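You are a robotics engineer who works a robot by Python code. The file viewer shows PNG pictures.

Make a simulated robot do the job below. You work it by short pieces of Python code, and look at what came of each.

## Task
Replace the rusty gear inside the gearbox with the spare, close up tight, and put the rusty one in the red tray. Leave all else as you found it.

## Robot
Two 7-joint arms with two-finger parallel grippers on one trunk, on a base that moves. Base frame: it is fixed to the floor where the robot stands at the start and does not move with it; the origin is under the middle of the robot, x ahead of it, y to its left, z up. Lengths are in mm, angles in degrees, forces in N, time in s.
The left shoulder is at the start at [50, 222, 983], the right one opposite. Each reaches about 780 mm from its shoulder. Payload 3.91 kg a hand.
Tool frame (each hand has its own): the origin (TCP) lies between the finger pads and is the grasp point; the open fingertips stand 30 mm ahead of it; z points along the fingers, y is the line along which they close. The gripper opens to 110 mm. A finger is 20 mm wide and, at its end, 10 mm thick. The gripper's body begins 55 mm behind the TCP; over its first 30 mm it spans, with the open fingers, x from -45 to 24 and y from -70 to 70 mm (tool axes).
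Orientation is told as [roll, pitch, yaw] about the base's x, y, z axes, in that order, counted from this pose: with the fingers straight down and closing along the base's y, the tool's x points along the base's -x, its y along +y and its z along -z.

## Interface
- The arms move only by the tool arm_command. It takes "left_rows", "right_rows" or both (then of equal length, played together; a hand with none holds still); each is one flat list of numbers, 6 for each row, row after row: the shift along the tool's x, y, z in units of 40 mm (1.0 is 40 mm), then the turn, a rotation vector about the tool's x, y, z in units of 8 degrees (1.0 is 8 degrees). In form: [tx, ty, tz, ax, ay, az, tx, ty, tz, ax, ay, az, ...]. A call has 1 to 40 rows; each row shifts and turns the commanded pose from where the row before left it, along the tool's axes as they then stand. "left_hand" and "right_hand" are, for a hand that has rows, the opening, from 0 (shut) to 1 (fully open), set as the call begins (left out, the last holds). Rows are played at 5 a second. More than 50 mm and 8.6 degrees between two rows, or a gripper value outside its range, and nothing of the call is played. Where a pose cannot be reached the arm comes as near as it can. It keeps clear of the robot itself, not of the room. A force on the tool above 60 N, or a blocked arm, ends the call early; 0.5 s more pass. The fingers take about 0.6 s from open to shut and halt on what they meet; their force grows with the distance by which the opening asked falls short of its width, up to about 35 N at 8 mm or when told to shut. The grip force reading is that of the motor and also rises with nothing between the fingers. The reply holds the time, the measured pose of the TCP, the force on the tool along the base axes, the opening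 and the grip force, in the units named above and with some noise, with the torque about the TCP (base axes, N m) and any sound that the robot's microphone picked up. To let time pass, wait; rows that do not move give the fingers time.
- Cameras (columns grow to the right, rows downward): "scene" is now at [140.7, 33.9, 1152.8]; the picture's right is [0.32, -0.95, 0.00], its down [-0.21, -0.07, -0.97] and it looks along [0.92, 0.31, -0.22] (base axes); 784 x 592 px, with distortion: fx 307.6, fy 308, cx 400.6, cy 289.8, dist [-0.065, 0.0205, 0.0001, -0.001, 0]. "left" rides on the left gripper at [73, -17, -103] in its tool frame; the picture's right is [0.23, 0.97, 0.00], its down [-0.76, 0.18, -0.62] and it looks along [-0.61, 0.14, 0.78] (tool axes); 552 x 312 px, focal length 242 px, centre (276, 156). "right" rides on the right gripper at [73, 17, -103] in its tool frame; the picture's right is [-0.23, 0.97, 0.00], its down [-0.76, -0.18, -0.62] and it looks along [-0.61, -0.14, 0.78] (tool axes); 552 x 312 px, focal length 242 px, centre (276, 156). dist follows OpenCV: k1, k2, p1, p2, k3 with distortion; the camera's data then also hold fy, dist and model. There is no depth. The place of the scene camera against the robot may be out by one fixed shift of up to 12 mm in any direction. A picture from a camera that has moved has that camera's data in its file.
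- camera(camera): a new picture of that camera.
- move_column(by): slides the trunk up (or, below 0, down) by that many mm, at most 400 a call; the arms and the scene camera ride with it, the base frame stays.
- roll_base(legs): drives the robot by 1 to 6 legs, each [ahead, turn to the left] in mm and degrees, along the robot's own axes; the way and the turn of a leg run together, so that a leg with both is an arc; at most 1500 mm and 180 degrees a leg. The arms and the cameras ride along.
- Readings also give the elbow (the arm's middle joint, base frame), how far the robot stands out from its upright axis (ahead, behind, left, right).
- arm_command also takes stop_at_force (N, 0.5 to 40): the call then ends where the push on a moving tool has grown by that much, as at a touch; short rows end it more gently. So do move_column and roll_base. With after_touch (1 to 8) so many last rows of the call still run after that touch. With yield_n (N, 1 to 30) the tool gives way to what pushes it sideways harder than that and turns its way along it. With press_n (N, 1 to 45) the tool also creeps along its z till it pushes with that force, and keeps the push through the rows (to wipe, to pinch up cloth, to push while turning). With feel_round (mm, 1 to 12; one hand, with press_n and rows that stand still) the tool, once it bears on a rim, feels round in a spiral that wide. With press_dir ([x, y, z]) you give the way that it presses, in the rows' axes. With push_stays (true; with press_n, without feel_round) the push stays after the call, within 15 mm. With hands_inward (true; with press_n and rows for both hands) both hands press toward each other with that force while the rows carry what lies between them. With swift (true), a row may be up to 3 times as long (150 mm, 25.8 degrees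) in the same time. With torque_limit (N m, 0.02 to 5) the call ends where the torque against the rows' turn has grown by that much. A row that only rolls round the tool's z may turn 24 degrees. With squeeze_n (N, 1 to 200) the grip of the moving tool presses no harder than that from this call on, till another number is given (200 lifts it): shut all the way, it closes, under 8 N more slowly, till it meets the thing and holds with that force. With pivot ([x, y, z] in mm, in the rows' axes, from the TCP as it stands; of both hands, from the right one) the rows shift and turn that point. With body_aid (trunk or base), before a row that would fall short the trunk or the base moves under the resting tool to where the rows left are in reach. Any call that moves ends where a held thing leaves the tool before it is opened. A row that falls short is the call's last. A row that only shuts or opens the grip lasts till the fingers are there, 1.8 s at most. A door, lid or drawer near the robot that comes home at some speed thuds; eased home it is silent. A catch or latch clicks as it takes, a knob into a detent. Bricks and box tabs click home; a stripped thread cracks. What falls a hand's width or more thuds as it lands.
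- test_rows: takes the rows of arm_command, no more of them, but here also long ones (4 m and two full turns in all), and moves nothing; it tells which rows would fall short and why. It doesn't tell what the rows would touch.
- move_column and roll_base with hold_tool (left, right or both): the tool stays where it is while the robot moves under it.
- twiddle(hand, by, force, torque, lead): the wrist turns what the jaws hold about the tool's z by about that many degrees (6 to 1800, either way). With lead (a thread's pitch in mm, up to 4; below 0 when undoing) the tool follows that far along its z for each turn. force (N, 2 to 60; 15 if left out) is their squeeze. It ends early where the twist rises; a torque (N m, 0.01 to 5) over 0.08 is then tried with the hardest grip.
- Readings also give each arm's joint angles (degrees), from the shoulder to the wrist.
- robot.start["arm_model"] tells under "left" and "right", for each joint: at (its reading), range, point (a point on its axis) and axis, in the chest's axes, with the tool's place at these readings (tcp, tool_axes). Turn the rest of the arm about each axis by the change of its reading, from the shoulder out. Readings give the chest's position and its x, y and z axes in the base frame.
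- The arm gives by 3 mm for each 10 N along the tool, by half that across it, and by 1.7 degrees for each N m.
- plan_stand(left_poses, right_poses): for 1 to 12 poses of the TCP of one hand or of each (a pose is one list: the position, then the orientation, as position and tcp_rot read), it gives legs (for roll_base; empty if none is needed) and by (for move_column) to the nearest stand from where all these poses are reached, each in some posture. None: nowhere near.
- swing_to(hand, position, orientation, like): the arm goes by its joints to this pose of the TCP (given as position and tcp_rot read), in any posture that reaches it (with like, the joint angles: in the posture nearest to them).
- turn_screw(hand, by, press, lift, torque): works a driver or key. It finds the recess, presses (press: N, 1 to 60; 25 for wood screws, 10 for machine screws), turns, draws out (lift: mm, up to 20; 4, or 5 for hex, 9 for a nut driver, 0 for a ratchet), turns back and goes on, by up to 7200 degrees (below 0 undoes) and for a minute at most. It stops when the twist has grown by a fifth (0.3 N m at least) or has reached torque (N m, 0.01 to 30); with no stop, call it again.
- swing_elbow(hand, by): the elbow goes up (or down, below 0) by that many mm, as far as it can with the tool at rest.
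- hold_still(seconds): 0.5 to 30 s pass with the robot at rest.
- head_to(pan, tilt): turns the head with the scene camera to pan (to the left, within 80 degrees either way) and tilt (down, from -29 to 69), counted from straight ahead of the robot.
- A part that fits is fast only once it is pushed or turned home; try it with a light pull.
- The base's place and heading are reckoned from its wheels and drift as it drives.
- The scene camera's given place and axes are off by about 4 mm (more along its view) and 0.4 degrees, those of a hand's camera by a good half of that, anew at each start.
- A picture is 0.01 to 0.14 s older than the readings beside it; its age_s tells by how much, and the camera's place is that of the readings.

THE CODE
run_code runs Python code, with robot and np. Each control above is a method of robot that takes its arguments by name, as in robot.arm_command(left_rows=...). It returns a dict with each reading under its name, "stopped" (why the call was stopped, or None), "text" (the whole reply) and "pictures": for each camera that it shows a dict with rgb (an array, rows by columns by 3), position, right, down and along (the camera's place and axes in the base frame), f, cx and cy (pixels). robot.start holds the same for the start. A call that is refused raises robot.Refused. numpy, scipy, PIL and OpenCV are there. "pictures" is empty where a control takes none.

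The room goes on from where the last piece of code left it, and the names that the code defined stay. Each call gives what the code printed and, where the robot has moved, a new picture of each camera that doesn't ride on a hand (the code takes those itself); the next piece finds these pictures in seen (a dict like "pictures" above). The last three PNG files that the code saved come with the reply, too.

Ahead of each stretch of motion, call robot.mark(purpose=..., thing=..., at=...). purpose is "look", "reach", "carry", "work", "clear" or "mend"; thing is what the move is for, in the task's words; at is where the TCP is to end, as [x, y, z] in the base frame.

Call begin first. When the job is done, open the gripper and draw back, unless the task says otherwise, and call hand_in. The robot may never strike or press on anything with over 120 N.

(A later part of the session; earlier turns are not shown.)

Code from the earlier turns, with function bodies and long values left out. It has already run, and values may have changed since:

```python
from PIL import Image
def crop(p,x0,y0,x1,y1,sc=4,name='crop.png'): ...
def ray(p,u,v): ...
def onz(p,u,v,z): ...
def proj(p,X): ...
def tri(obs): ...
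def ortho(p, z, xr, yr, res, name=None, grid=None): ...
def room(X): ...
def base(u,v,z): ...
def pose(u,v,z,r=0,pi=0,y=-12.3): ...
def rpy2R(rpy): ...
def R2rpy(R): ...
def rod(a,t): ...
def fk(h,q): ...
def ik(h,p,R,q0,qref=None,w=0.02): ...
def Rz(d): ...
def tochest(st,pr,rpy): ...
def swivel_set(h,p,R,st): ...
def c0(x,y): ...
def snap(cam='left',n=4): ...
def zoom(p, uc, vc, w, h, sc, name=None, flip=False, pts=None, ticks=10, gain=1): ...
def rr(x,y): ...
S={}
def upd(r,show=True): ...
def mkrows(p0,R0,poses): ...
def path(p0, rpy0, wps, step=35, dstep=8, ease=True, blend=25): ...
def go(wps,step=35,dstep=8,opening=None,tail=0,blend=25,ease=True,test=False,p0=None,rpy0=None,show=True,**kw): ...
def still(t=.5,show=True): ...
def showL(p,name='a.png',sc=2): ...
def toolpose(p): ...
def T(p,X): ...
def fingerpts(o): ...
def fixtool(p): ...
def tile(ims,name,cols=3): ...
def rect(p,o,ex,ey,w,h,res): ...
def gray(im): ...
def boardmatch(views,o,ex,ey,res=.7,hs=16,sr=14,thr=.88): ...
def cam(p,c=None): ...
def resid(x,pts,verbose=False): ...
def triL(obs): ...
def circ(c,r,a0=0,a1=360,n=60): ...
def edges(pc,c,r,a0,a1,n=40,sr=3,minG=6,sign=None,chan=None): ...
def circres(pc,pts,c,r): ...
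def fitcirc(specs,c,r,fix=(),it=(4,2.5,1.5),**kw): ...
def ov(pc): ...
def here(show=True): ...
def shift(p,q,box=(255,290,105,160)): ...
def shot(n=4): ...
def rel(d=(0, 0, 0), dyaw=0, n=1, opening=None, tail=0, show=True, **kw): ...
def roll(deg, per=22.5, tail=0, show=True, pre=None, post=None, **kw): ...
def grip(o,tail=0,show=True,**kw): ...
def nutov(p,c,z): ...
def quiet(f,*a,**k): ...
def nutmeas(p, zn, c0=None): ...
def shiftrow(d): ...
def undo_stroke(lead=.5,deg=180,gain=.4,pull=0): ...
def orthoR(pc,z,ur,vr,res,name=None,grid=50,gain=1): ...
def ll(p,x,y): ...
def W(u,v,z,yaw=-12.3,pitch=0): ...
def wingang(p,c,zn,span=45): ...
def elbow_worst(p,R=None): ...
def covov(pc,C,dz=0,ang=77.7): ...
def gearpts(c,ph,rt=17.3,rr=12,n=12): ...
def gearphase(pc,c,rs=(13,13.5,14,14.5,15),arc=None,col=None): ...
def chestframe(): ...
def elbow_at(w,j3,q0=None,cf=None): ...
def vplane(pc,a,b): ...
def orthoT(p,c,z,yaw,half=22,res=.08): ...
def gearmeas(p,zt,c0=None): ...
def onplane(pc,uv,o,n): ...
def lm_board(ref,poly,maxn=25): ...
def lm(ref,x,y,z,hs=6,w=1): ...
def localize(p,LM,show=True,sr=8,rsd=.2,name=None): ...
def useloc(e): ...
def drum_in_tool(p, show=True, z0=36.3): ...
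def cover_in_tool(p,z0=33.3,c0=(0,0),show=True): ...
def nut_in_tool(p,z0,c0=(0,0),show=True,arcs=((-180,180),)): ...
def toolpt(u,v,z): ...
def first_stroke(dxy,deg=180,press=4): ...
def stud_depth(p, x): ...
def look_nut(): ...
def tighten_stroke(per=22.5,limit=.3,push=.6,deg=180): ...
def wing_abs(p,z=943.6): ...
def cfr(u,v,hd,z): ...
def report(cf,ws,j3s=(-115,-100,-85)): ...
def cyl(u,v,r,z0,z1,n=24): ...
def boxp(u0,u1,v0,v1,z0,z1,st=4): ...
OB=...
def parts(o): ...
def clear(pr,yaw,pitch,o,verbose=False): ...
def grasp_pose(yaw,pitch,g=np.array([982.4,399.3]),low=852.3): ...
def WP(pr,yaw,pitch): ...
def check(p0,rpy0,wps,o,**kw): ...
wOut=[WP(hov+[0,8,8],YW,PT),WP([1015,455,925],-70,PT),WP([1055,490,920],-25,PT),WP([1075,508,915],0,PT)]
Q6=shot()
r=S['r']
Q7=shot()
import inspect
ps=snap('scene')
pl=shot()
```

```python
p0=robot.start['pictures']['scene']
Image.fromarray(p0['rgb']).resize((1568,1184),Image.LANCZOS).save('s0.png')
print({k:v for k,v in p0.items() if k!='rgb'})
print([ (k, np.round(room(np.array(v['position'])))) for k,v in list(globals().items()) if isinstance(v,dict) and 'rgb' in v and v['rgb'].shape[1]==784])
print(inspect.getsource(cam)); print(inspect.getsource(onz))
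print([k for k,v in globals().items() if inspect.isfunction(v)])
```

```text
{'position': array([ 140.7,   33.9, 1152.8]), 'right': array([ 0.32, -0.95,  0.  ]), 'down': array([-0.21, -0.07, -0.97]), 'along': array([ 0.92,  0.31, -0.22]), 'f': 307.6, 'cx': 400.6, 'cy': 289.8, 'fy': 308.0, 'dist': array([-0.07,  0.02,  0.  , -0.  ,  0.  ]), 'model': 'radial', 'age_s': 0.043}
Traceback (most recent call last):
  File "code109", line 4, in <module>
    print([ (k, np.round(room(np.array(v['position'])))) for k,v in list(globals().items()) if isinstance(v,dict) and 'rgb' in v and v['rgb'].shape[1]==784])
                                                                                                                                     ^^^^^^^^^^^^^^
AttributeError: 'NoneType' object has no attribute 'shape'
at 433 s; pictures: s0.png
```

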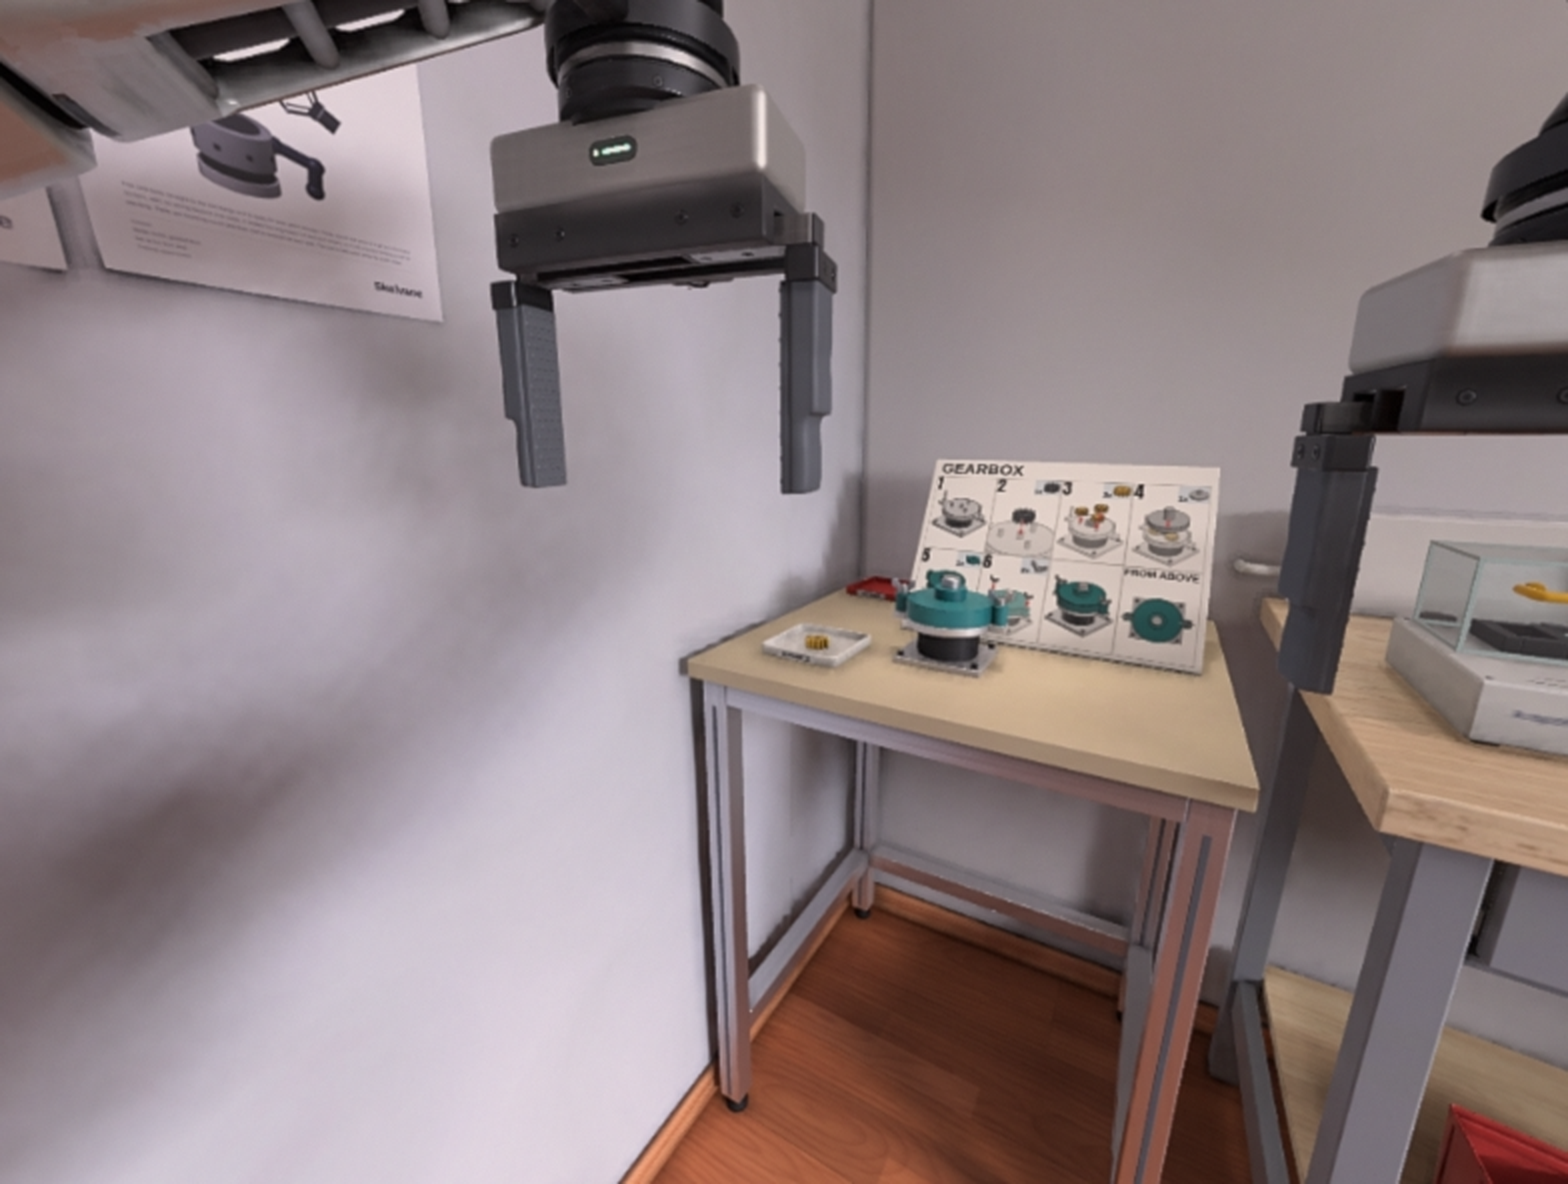

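```python
import cv2
def rayS(p,x,y):
    K=np.array([[p['f'],0,p['cx']],[0,p['fy'],p['cy']],[0,0,1.]])
    n=cv2.undistortPoints(np.array([[[x/2,y/2]]],float),K,np.array(p['dist'],float))[0,0]
    d=np.array(p['right'])*n[0]+np.array(p['down'])*n[1]+np.array(p['along']);return np.array(p['position'],float),d/np.linalg.norm(d)
def tri2(a,b):
    A=sum(np.eye(3)-np.outer(d,d) for o,d in(a,b));B=sum((np.eye(3)-np.outer(d,d))@o for o,d in(a,b));X=np.linalg.solve(A,B)
    return room(X).round(),[round(np.linalg.norm(np.cross(X-o,d)),1) for o,d in(a,b)]
def oz(r,z):o,d=r;return room(o+d*(z-o[2])/d[2]).round()
print('bench far-left corner',tri2(rayS(p0,1263,600),rayS(ps,1208,490)))
print('glass top far-left',tri2(rayS(p0,1432,541),rayS(ps,1443,700)))
print('glass top near-left',tri2(rayS(p0,1479,557),rayS(ps,1515,850)))
print('balance base far-left',tri2(rayS(p0,1387,660),rayS(ps,1370,718)))
print('table FR corner',tri2(rayS(p0,1258,790),rayS(ps,1166,1060)))
for z in (900,930,950,970): print(z,'bench near-left corner',oz(rayS(p0,1388,790),z),'edge now',oz(rayS(ps,1322,1180),z))
print('table FL leg foot',oz(rayS(p0,735,1105),0),oz(rayS(ps,612,972),0),'FR foot?',oz(rayS(ps,925,1112),0))
print('wheel',oz(rayS(ps,705,1125),150),oz(rayS(ps,705,1125),100))
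print(robot.start['text'])
```

```text
bench far-left corner (array([1336., -104.,  900.]), [np.float64(0.7), np.float64(0.7)])
glass top far-left (array([ 927., -154., 1048.]), [np.float64(25.2), np.float64(25.2)])
glass top near-left (array([ 839., -158., 1046.]), [np.float64(26.7), np.float64(26.7)])
balance base far-left (array([1022., -189.,  912.]), [np.float64(0.2), np.float64(0.2)])
table FR corner (array([750., -46., 850.]), [np.float64(1.1), np.float64(1.1)])
900 bench near-left corner [ 696. -115.  900.] edge now [712. -97. 900.]
930 bench near-left corner [629. -94. 930.] edge now [705. -80. 930.]
950 bench near-left corner [584. -79. 950.] edge now [701. -68. 950.]
970 bench near-left corner [539. -65. 970.] edge now [696. -57. 970.]
table FL leg foot [776. 586.   0.] [774. 584.   0.] FR foot? [776. -16.   0.]
wheel [633. 300. 150.] [634. 306. 100.]
t: 0.0
left_position: [369.0, 166.5, 1158.9]
left_tcp_rot: [-0.1, 0.1, 0.1]
left_wrist_force: [-0.4, -0.7, 0.1]
left_moment: [0.0, 0.01, -0.01]
left_opening: 110.1
left_grasp_force: 0.1
left_joint angles: [149.8, 28.8, -108.0, 75.2, 137.9, -115.2, 49.1]
left_elbow: [192.1, 351.4, 1212.8]
right_position: [380.6, -135.7, 1098.6]
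right_tcp_rot: [0.0, 0.0, 0.0]
right_wrist_force: [-0.9, 0.6, 0.0]
right_moment: [-0.05, 0.0, -0.02]
right_opening: 109.8
right_grasp_force: 0.0
right_joint angles: [130.2, 30.8, -86.2, 85.2, -54.8, 115.2, -116.3]
right_elbow: [252.3, -358.4, 1154.8]
trunk travel left (down, up): [-225.0, 257.0]
robot x, y, heading: [-1.5, 1.0, 0.1]
stands out: [426.0, 293.0, 420.0, 422.0]
chest position: [-0.8, 0.1, 982.1]
chest axes: [[1.0, 0.0, 0.0], [0.0, 1.0, 0.0], [0.0, 0.0, 1.0]]
head pan, tilt: [18.6, 12.9]
at 433 s; pictures: none, as the robot has not moved
```

```python
robot.mark(purpose='carry',thing='rusty gear to the red tray',at=[float(x) for x in base(1222,516,888)])
r=robot.roll_base(legs=[[0,-34]],hold_tool='left');upd(r)
print(r['robot x, y, heading'],room(S['p']))
pl=shot();showL(pl,'a.png')
```

```text
t 439.3 p [1220.6  246.3  915.2] rpy [  0.1 -23.1 -13.1] F [-0.8  0.4 -0.6] M [0.01, 0.01, -0.01] open 32.5 grip 34.5
    q [ 60. 100. -89.  78.  96. -40.  13.] elbow(room) [ 807.  526. 1216.] chest z 1201.2 stopped None
    >> stops so far: 1
[506.5, 7.8, -46.9] [1140.11  500.67  915.2 ]
at 439 s; pictures: scene, a.png
```

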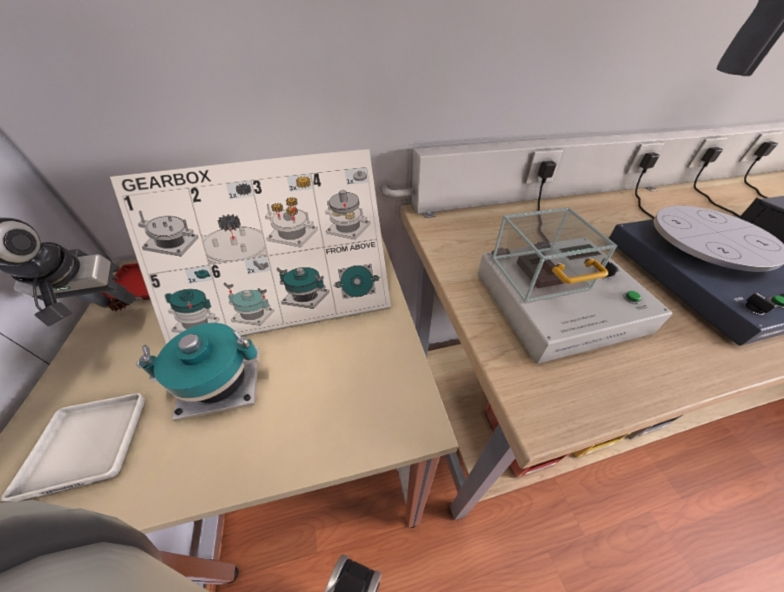

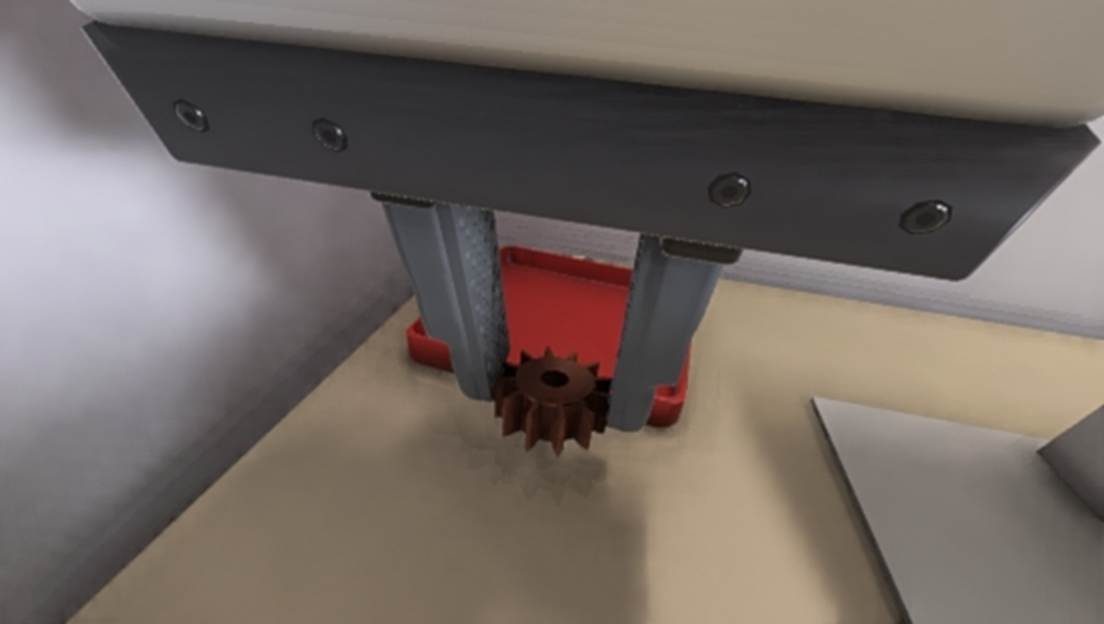

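```python
c=cam(pl)
def M(x,y,z): return room(onz(c,*ll(pl,x,y)[1:],z)).round(1)
print('near-left rim',M(408,330,864),'far-left rim',M(503,246,864),'near-right rim',M(684,397,864),'near right foot',M(678,424,850),'near left foot',M(411,358,850),'far rim',M(630,269,864),'right rim',M(689,345,864))
print('board foot corner',M(811,398,853),M(905,622,853))
print('gear top',M(555,378,894.5),room(S['p']))
zoom(pl,276,140,190,120,6,'z.png',flip=True) 
cur=room(S['p']);print(cur,S['rpy'])
for ut in (1220,1228,1235):
    wps=[WP([ut,507,912],-0.8,-23),WP([ut,507,886],-0.8,-23)]
    print(ut,[np.round(elbow_worst(w)) for w in wps]);go(wps,step=25,test=True,blend=12)
```

```text
near-left rim [1200.5  573.3  864. ] far-left rim [1312.  563.  864.] near-right rim [1189.6  455.6  864. ] near right foot [1190.4  454.9  850. ] near left foot [1199.7  572.4  850. ] far rim [1306.9  482.5  864. ] right rim [1229.4  451.6  864. ]
board foot corner [1221.3  397.4  853. ] [1125.1  398.8  853. ]
gear top [1145.2  500.3  894.5] [1140.22  500.73  914.69]
[1140.22  500.73  914.69] [  0.08 -23.05 -13.08]
1220 [array([481., 552.]), array([473., 558.])]
6 rows every row is in reach
1228 [array([472., 559.]), array([463., 565.])]
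6 rows every row is in reach
1235 [array([462., 565.]), array([452., 571.])]
7 rows every row is in reach
at 439 s; pictures: scene, z.png
```

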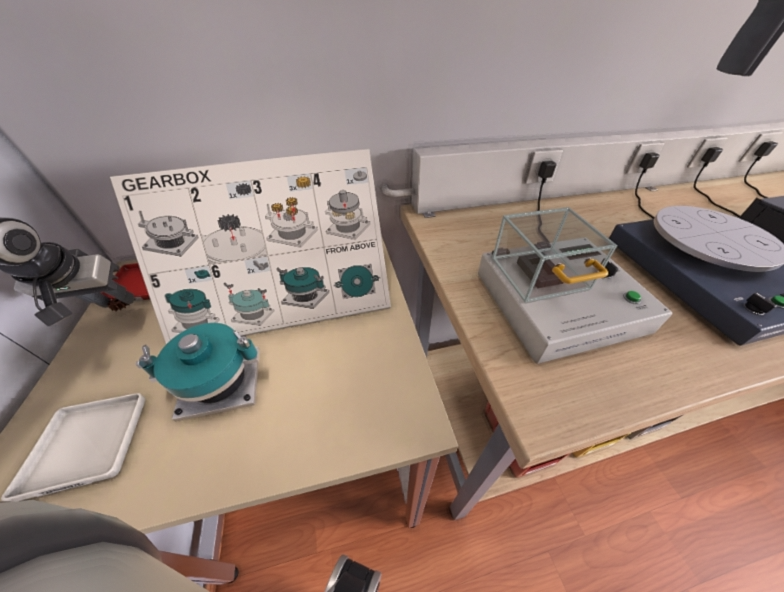

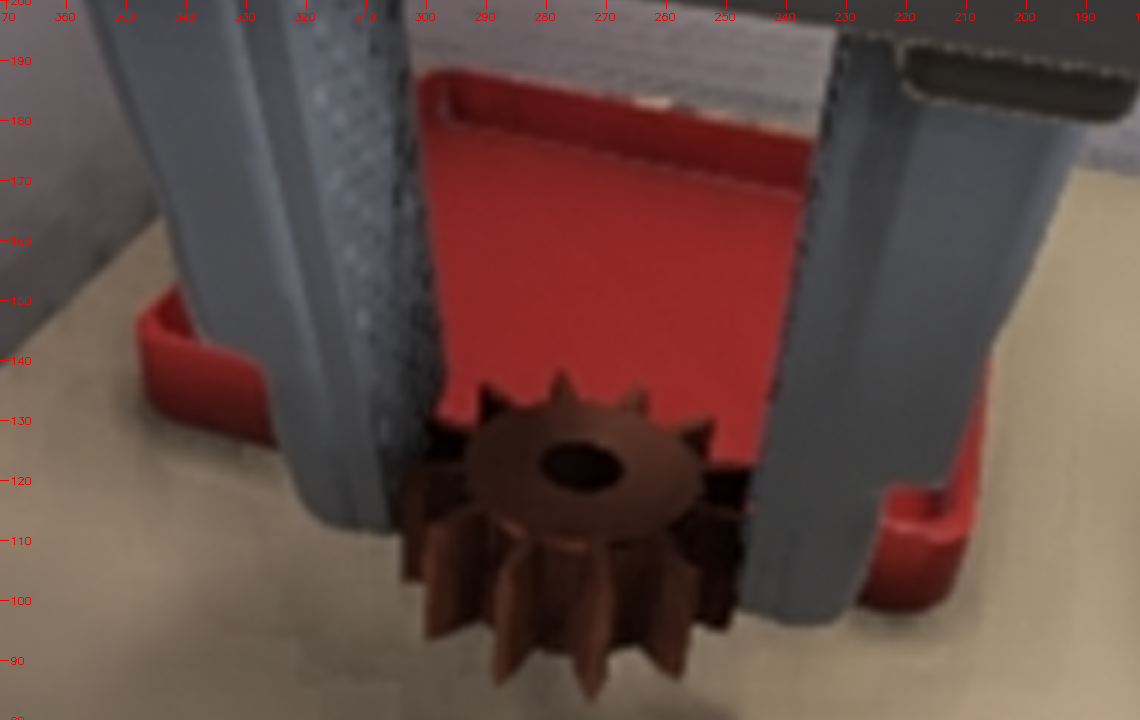

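```python
robot.mark(purpose='carry',thing='rusty gear to the red tray',at=[float(x) for x in base(1230,510,887)])
wps=[WP([1228,510,914],-0.8,-23),WP([1230,510,898],-0.8,-23)]
go(wps,step=24,blend=12)
pl=shot();showL(pl,'a.png');print(room(S['p']))
```

```text
t 440.8 p [1311.2  236.2  899.7] rpy [  0.1 -23.1 -13.1] F [-0.3  0.4  0.2] M [-0.04, 0.01, 0.02] open 32.5 grip 34.6
    q [ 61.  77. -84.  39. 107. -48.  -9.] elbow(room) [ 886.  462. 1163.] chest z 1201.2 stopped None
    >> left joints allow a turn about the tool's z of: [160.0, -180.0]
    >> stops so far: 1
[1230.63  511.18  899.09]
at 441 s; pictures: scene, a.png
```

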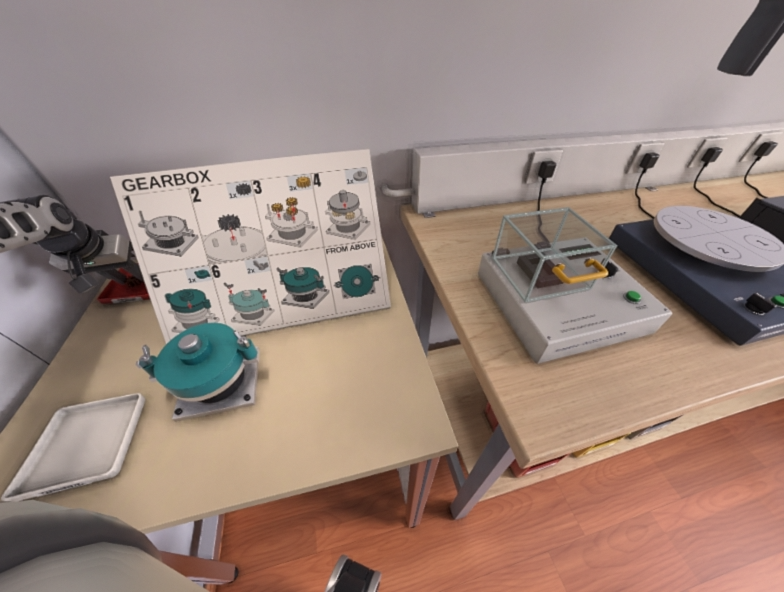

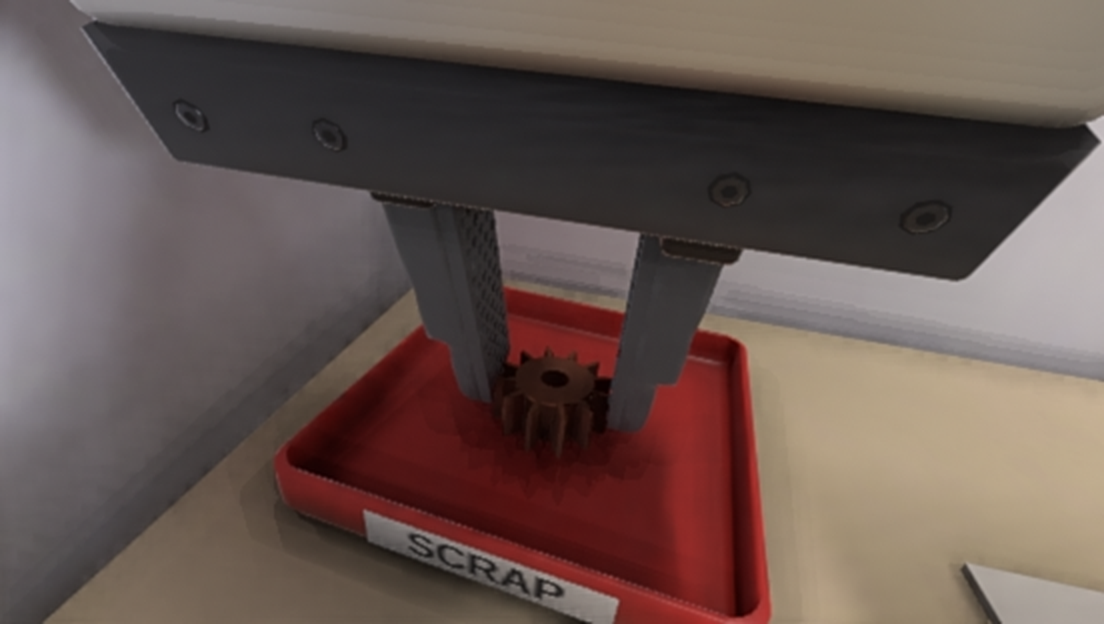

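```python
rel((0,0,-15),n=7,stop_at_force=2.5)
pl=shot();showL(pl,'a.png');print(room(S['p']))
```

```text
t 442.5 p [1309.4  237.9  889. ] rpy [  0.1 -23.1 -13.1] F [-0.2  0.   0.9] M [0.08, -0.01, -0.01] open 32.5 grip 34.8
    q [ 59.  76. -84.  38. 109. -47. -10.] elbow(room) [ 888.  458. 1157.] chest z 1201.1 stopped stopped in row 6 (left hand): the force on the tool changed by as much as was asked; the commanded pose now lies on the row's line, as far along as the tool got
    >> left joints allow a turn about the tool's z of: [160.0, -180.0]
    >> stops so far: 1
    >> stopped in row 6 (left hand): the force on the tool changed by as much as was asked; the commanded pose now lies on the row's line, as far along as the tool got
[1229.09  511.17  889.49]
at 442 s; pictures: scene, a.png
```

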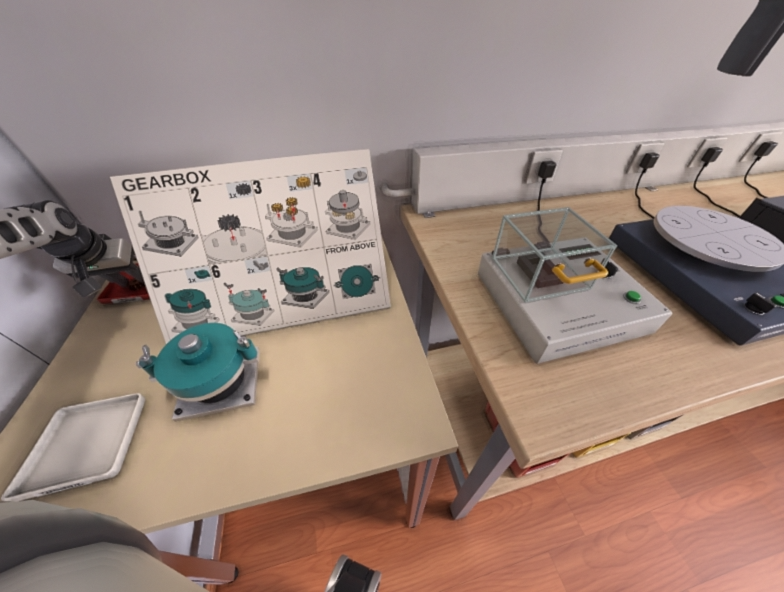

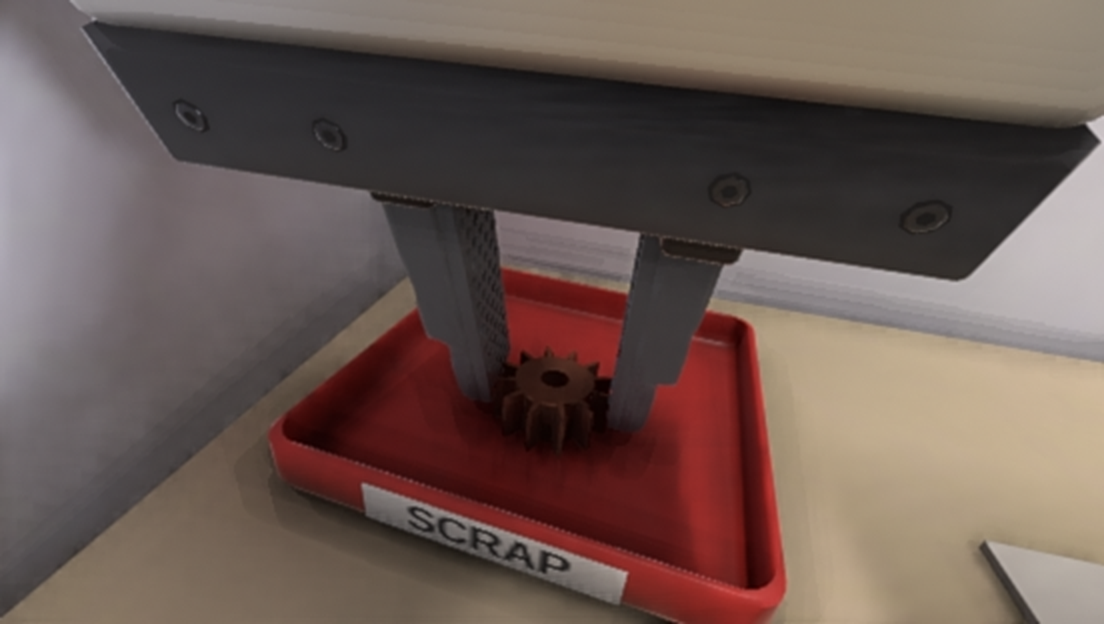

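```python
wps=[WP([1222,511,935],-0.8,-23),WP([1160,506,1000],-0.8,-23)]
print([np.round(elbow_worst(w)) for w in wps]);go(wps,step=26,blend=25,test=True)
robot.mark(purpose='clear',thing='rusty gear in the red tray',at=[float(x) for x in base(1160,506,1000)])
grip(50)
pl=shot();showL(pl,'b.png')
assert S['r']['left_opening']>46
go(wps,step=26,blend=25)
pl=shot();showL(pl,'a.png');print(room(S['p']))
ps2=snap('scene');Image.fromarray(ps2['rgb'][140:560,0:480]).resize((1440,1260),Image.LANCZOS).save('s.png')
```

```text
[array([483., 551.]), array([533., 487.])]
7 rows every row is in reach
t 443.1 p [1311.1  236.2  888. ] rpy [  0.1 -23.1 -13.1] F [-0.3 -0.3  0.2] M [0.02, -0.01, 0.0] open 50.5 grip 0.1
    q [ 59.  76. -84.  38. 108. -47. -10.] elbow(room) [ 888.  458. 1157.] chest z 1201.2 stopped None
    >> left joints allow a turn about the tool's z of: [160.0, -180.0]
    >> stops so far: 1
t 444.8 p [1239.5  246.9 1001. ] rpy [  0.2 -23.2 -13. ] F [0.5 0.  0.1] M [0.01, -0.01, 0.02] open 50.5 grip 0.2
    q [ 66. 101. -78.  76.  93. -58.  10.] elbow(room) [ 800.  532. 1220.] chest z 1201.2 stopped None
    >> left joints allow a turn about the tool's z of: [180.0, -160.0]
    >> stops so far: 1
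[1159.59  505.21 1001.12]
at 445 s; pictures: scene, b.png, a.png, s.png
```

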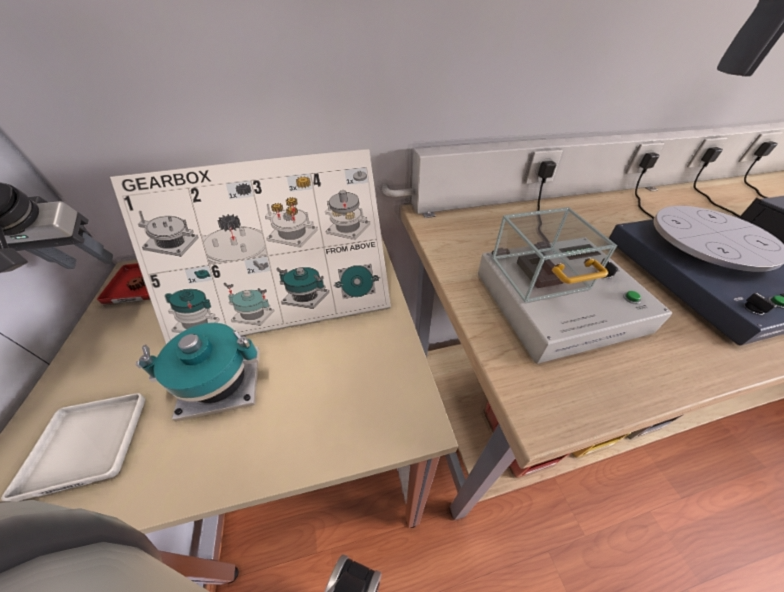

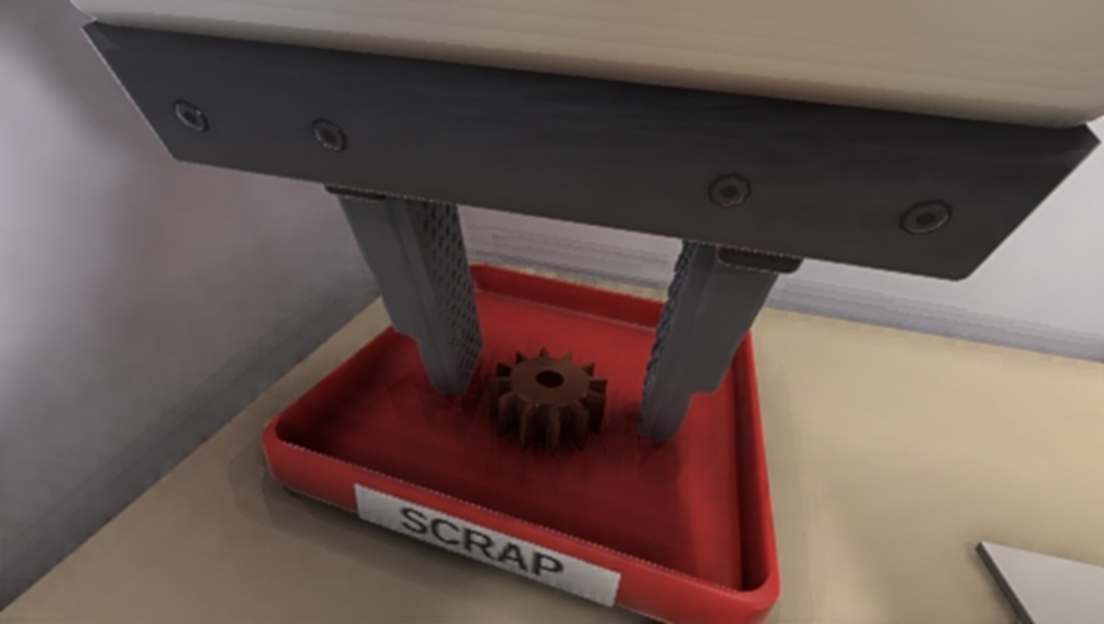

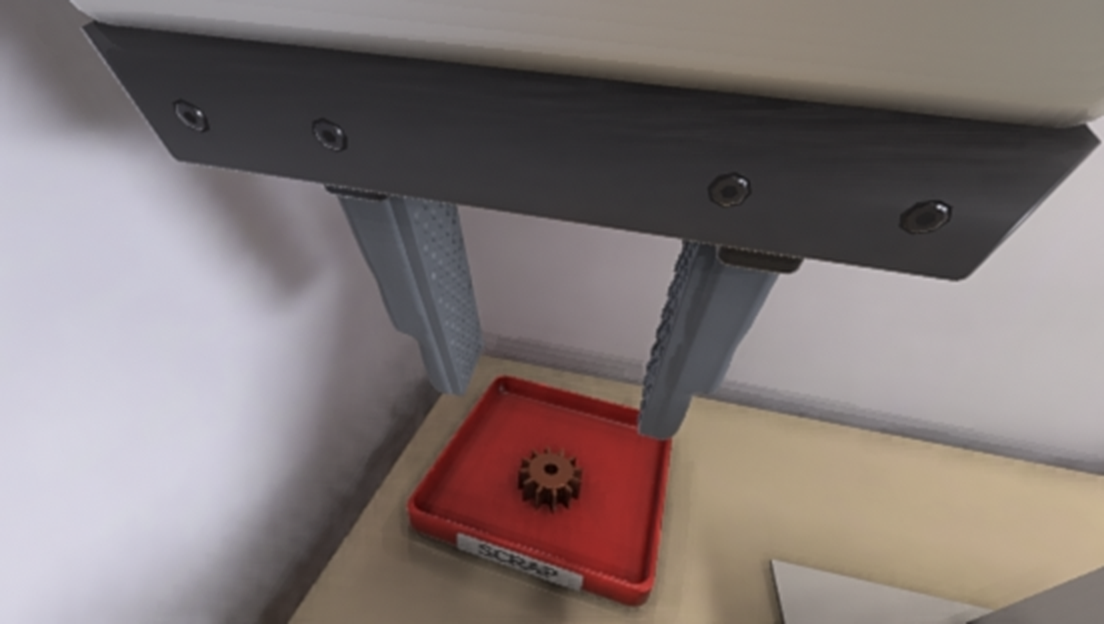

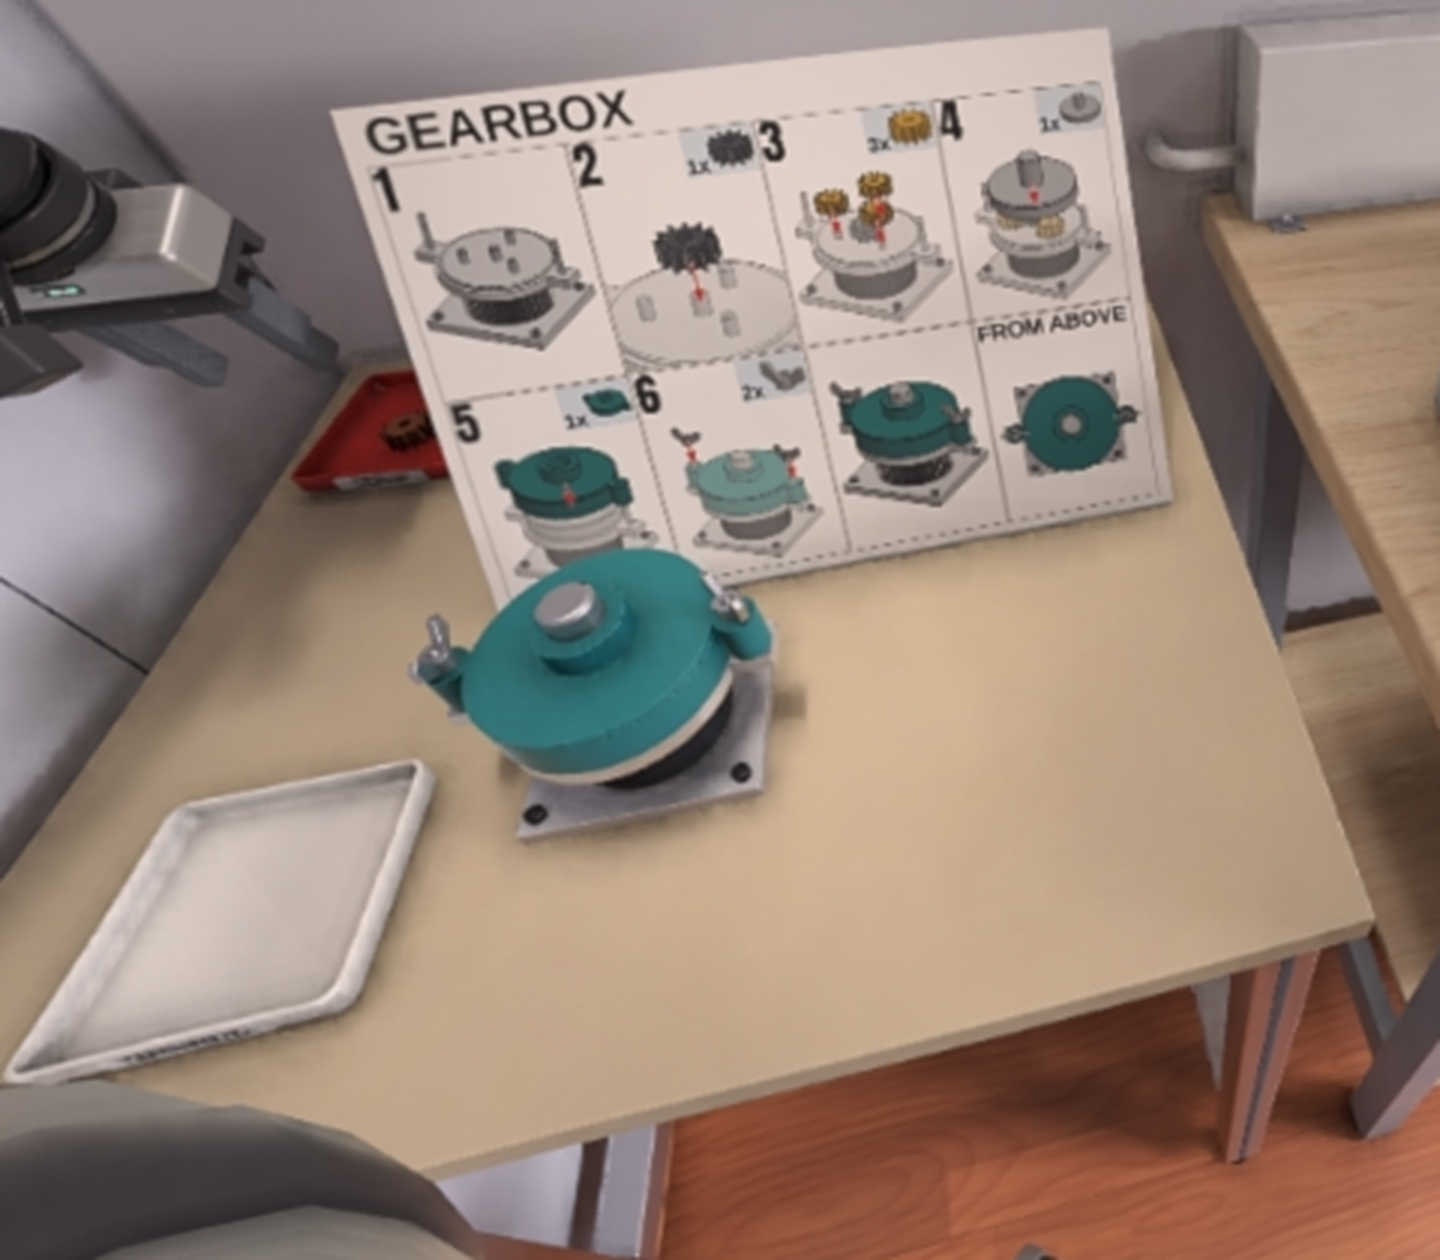

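Request:
hand_in()

```text
Handed in.
```

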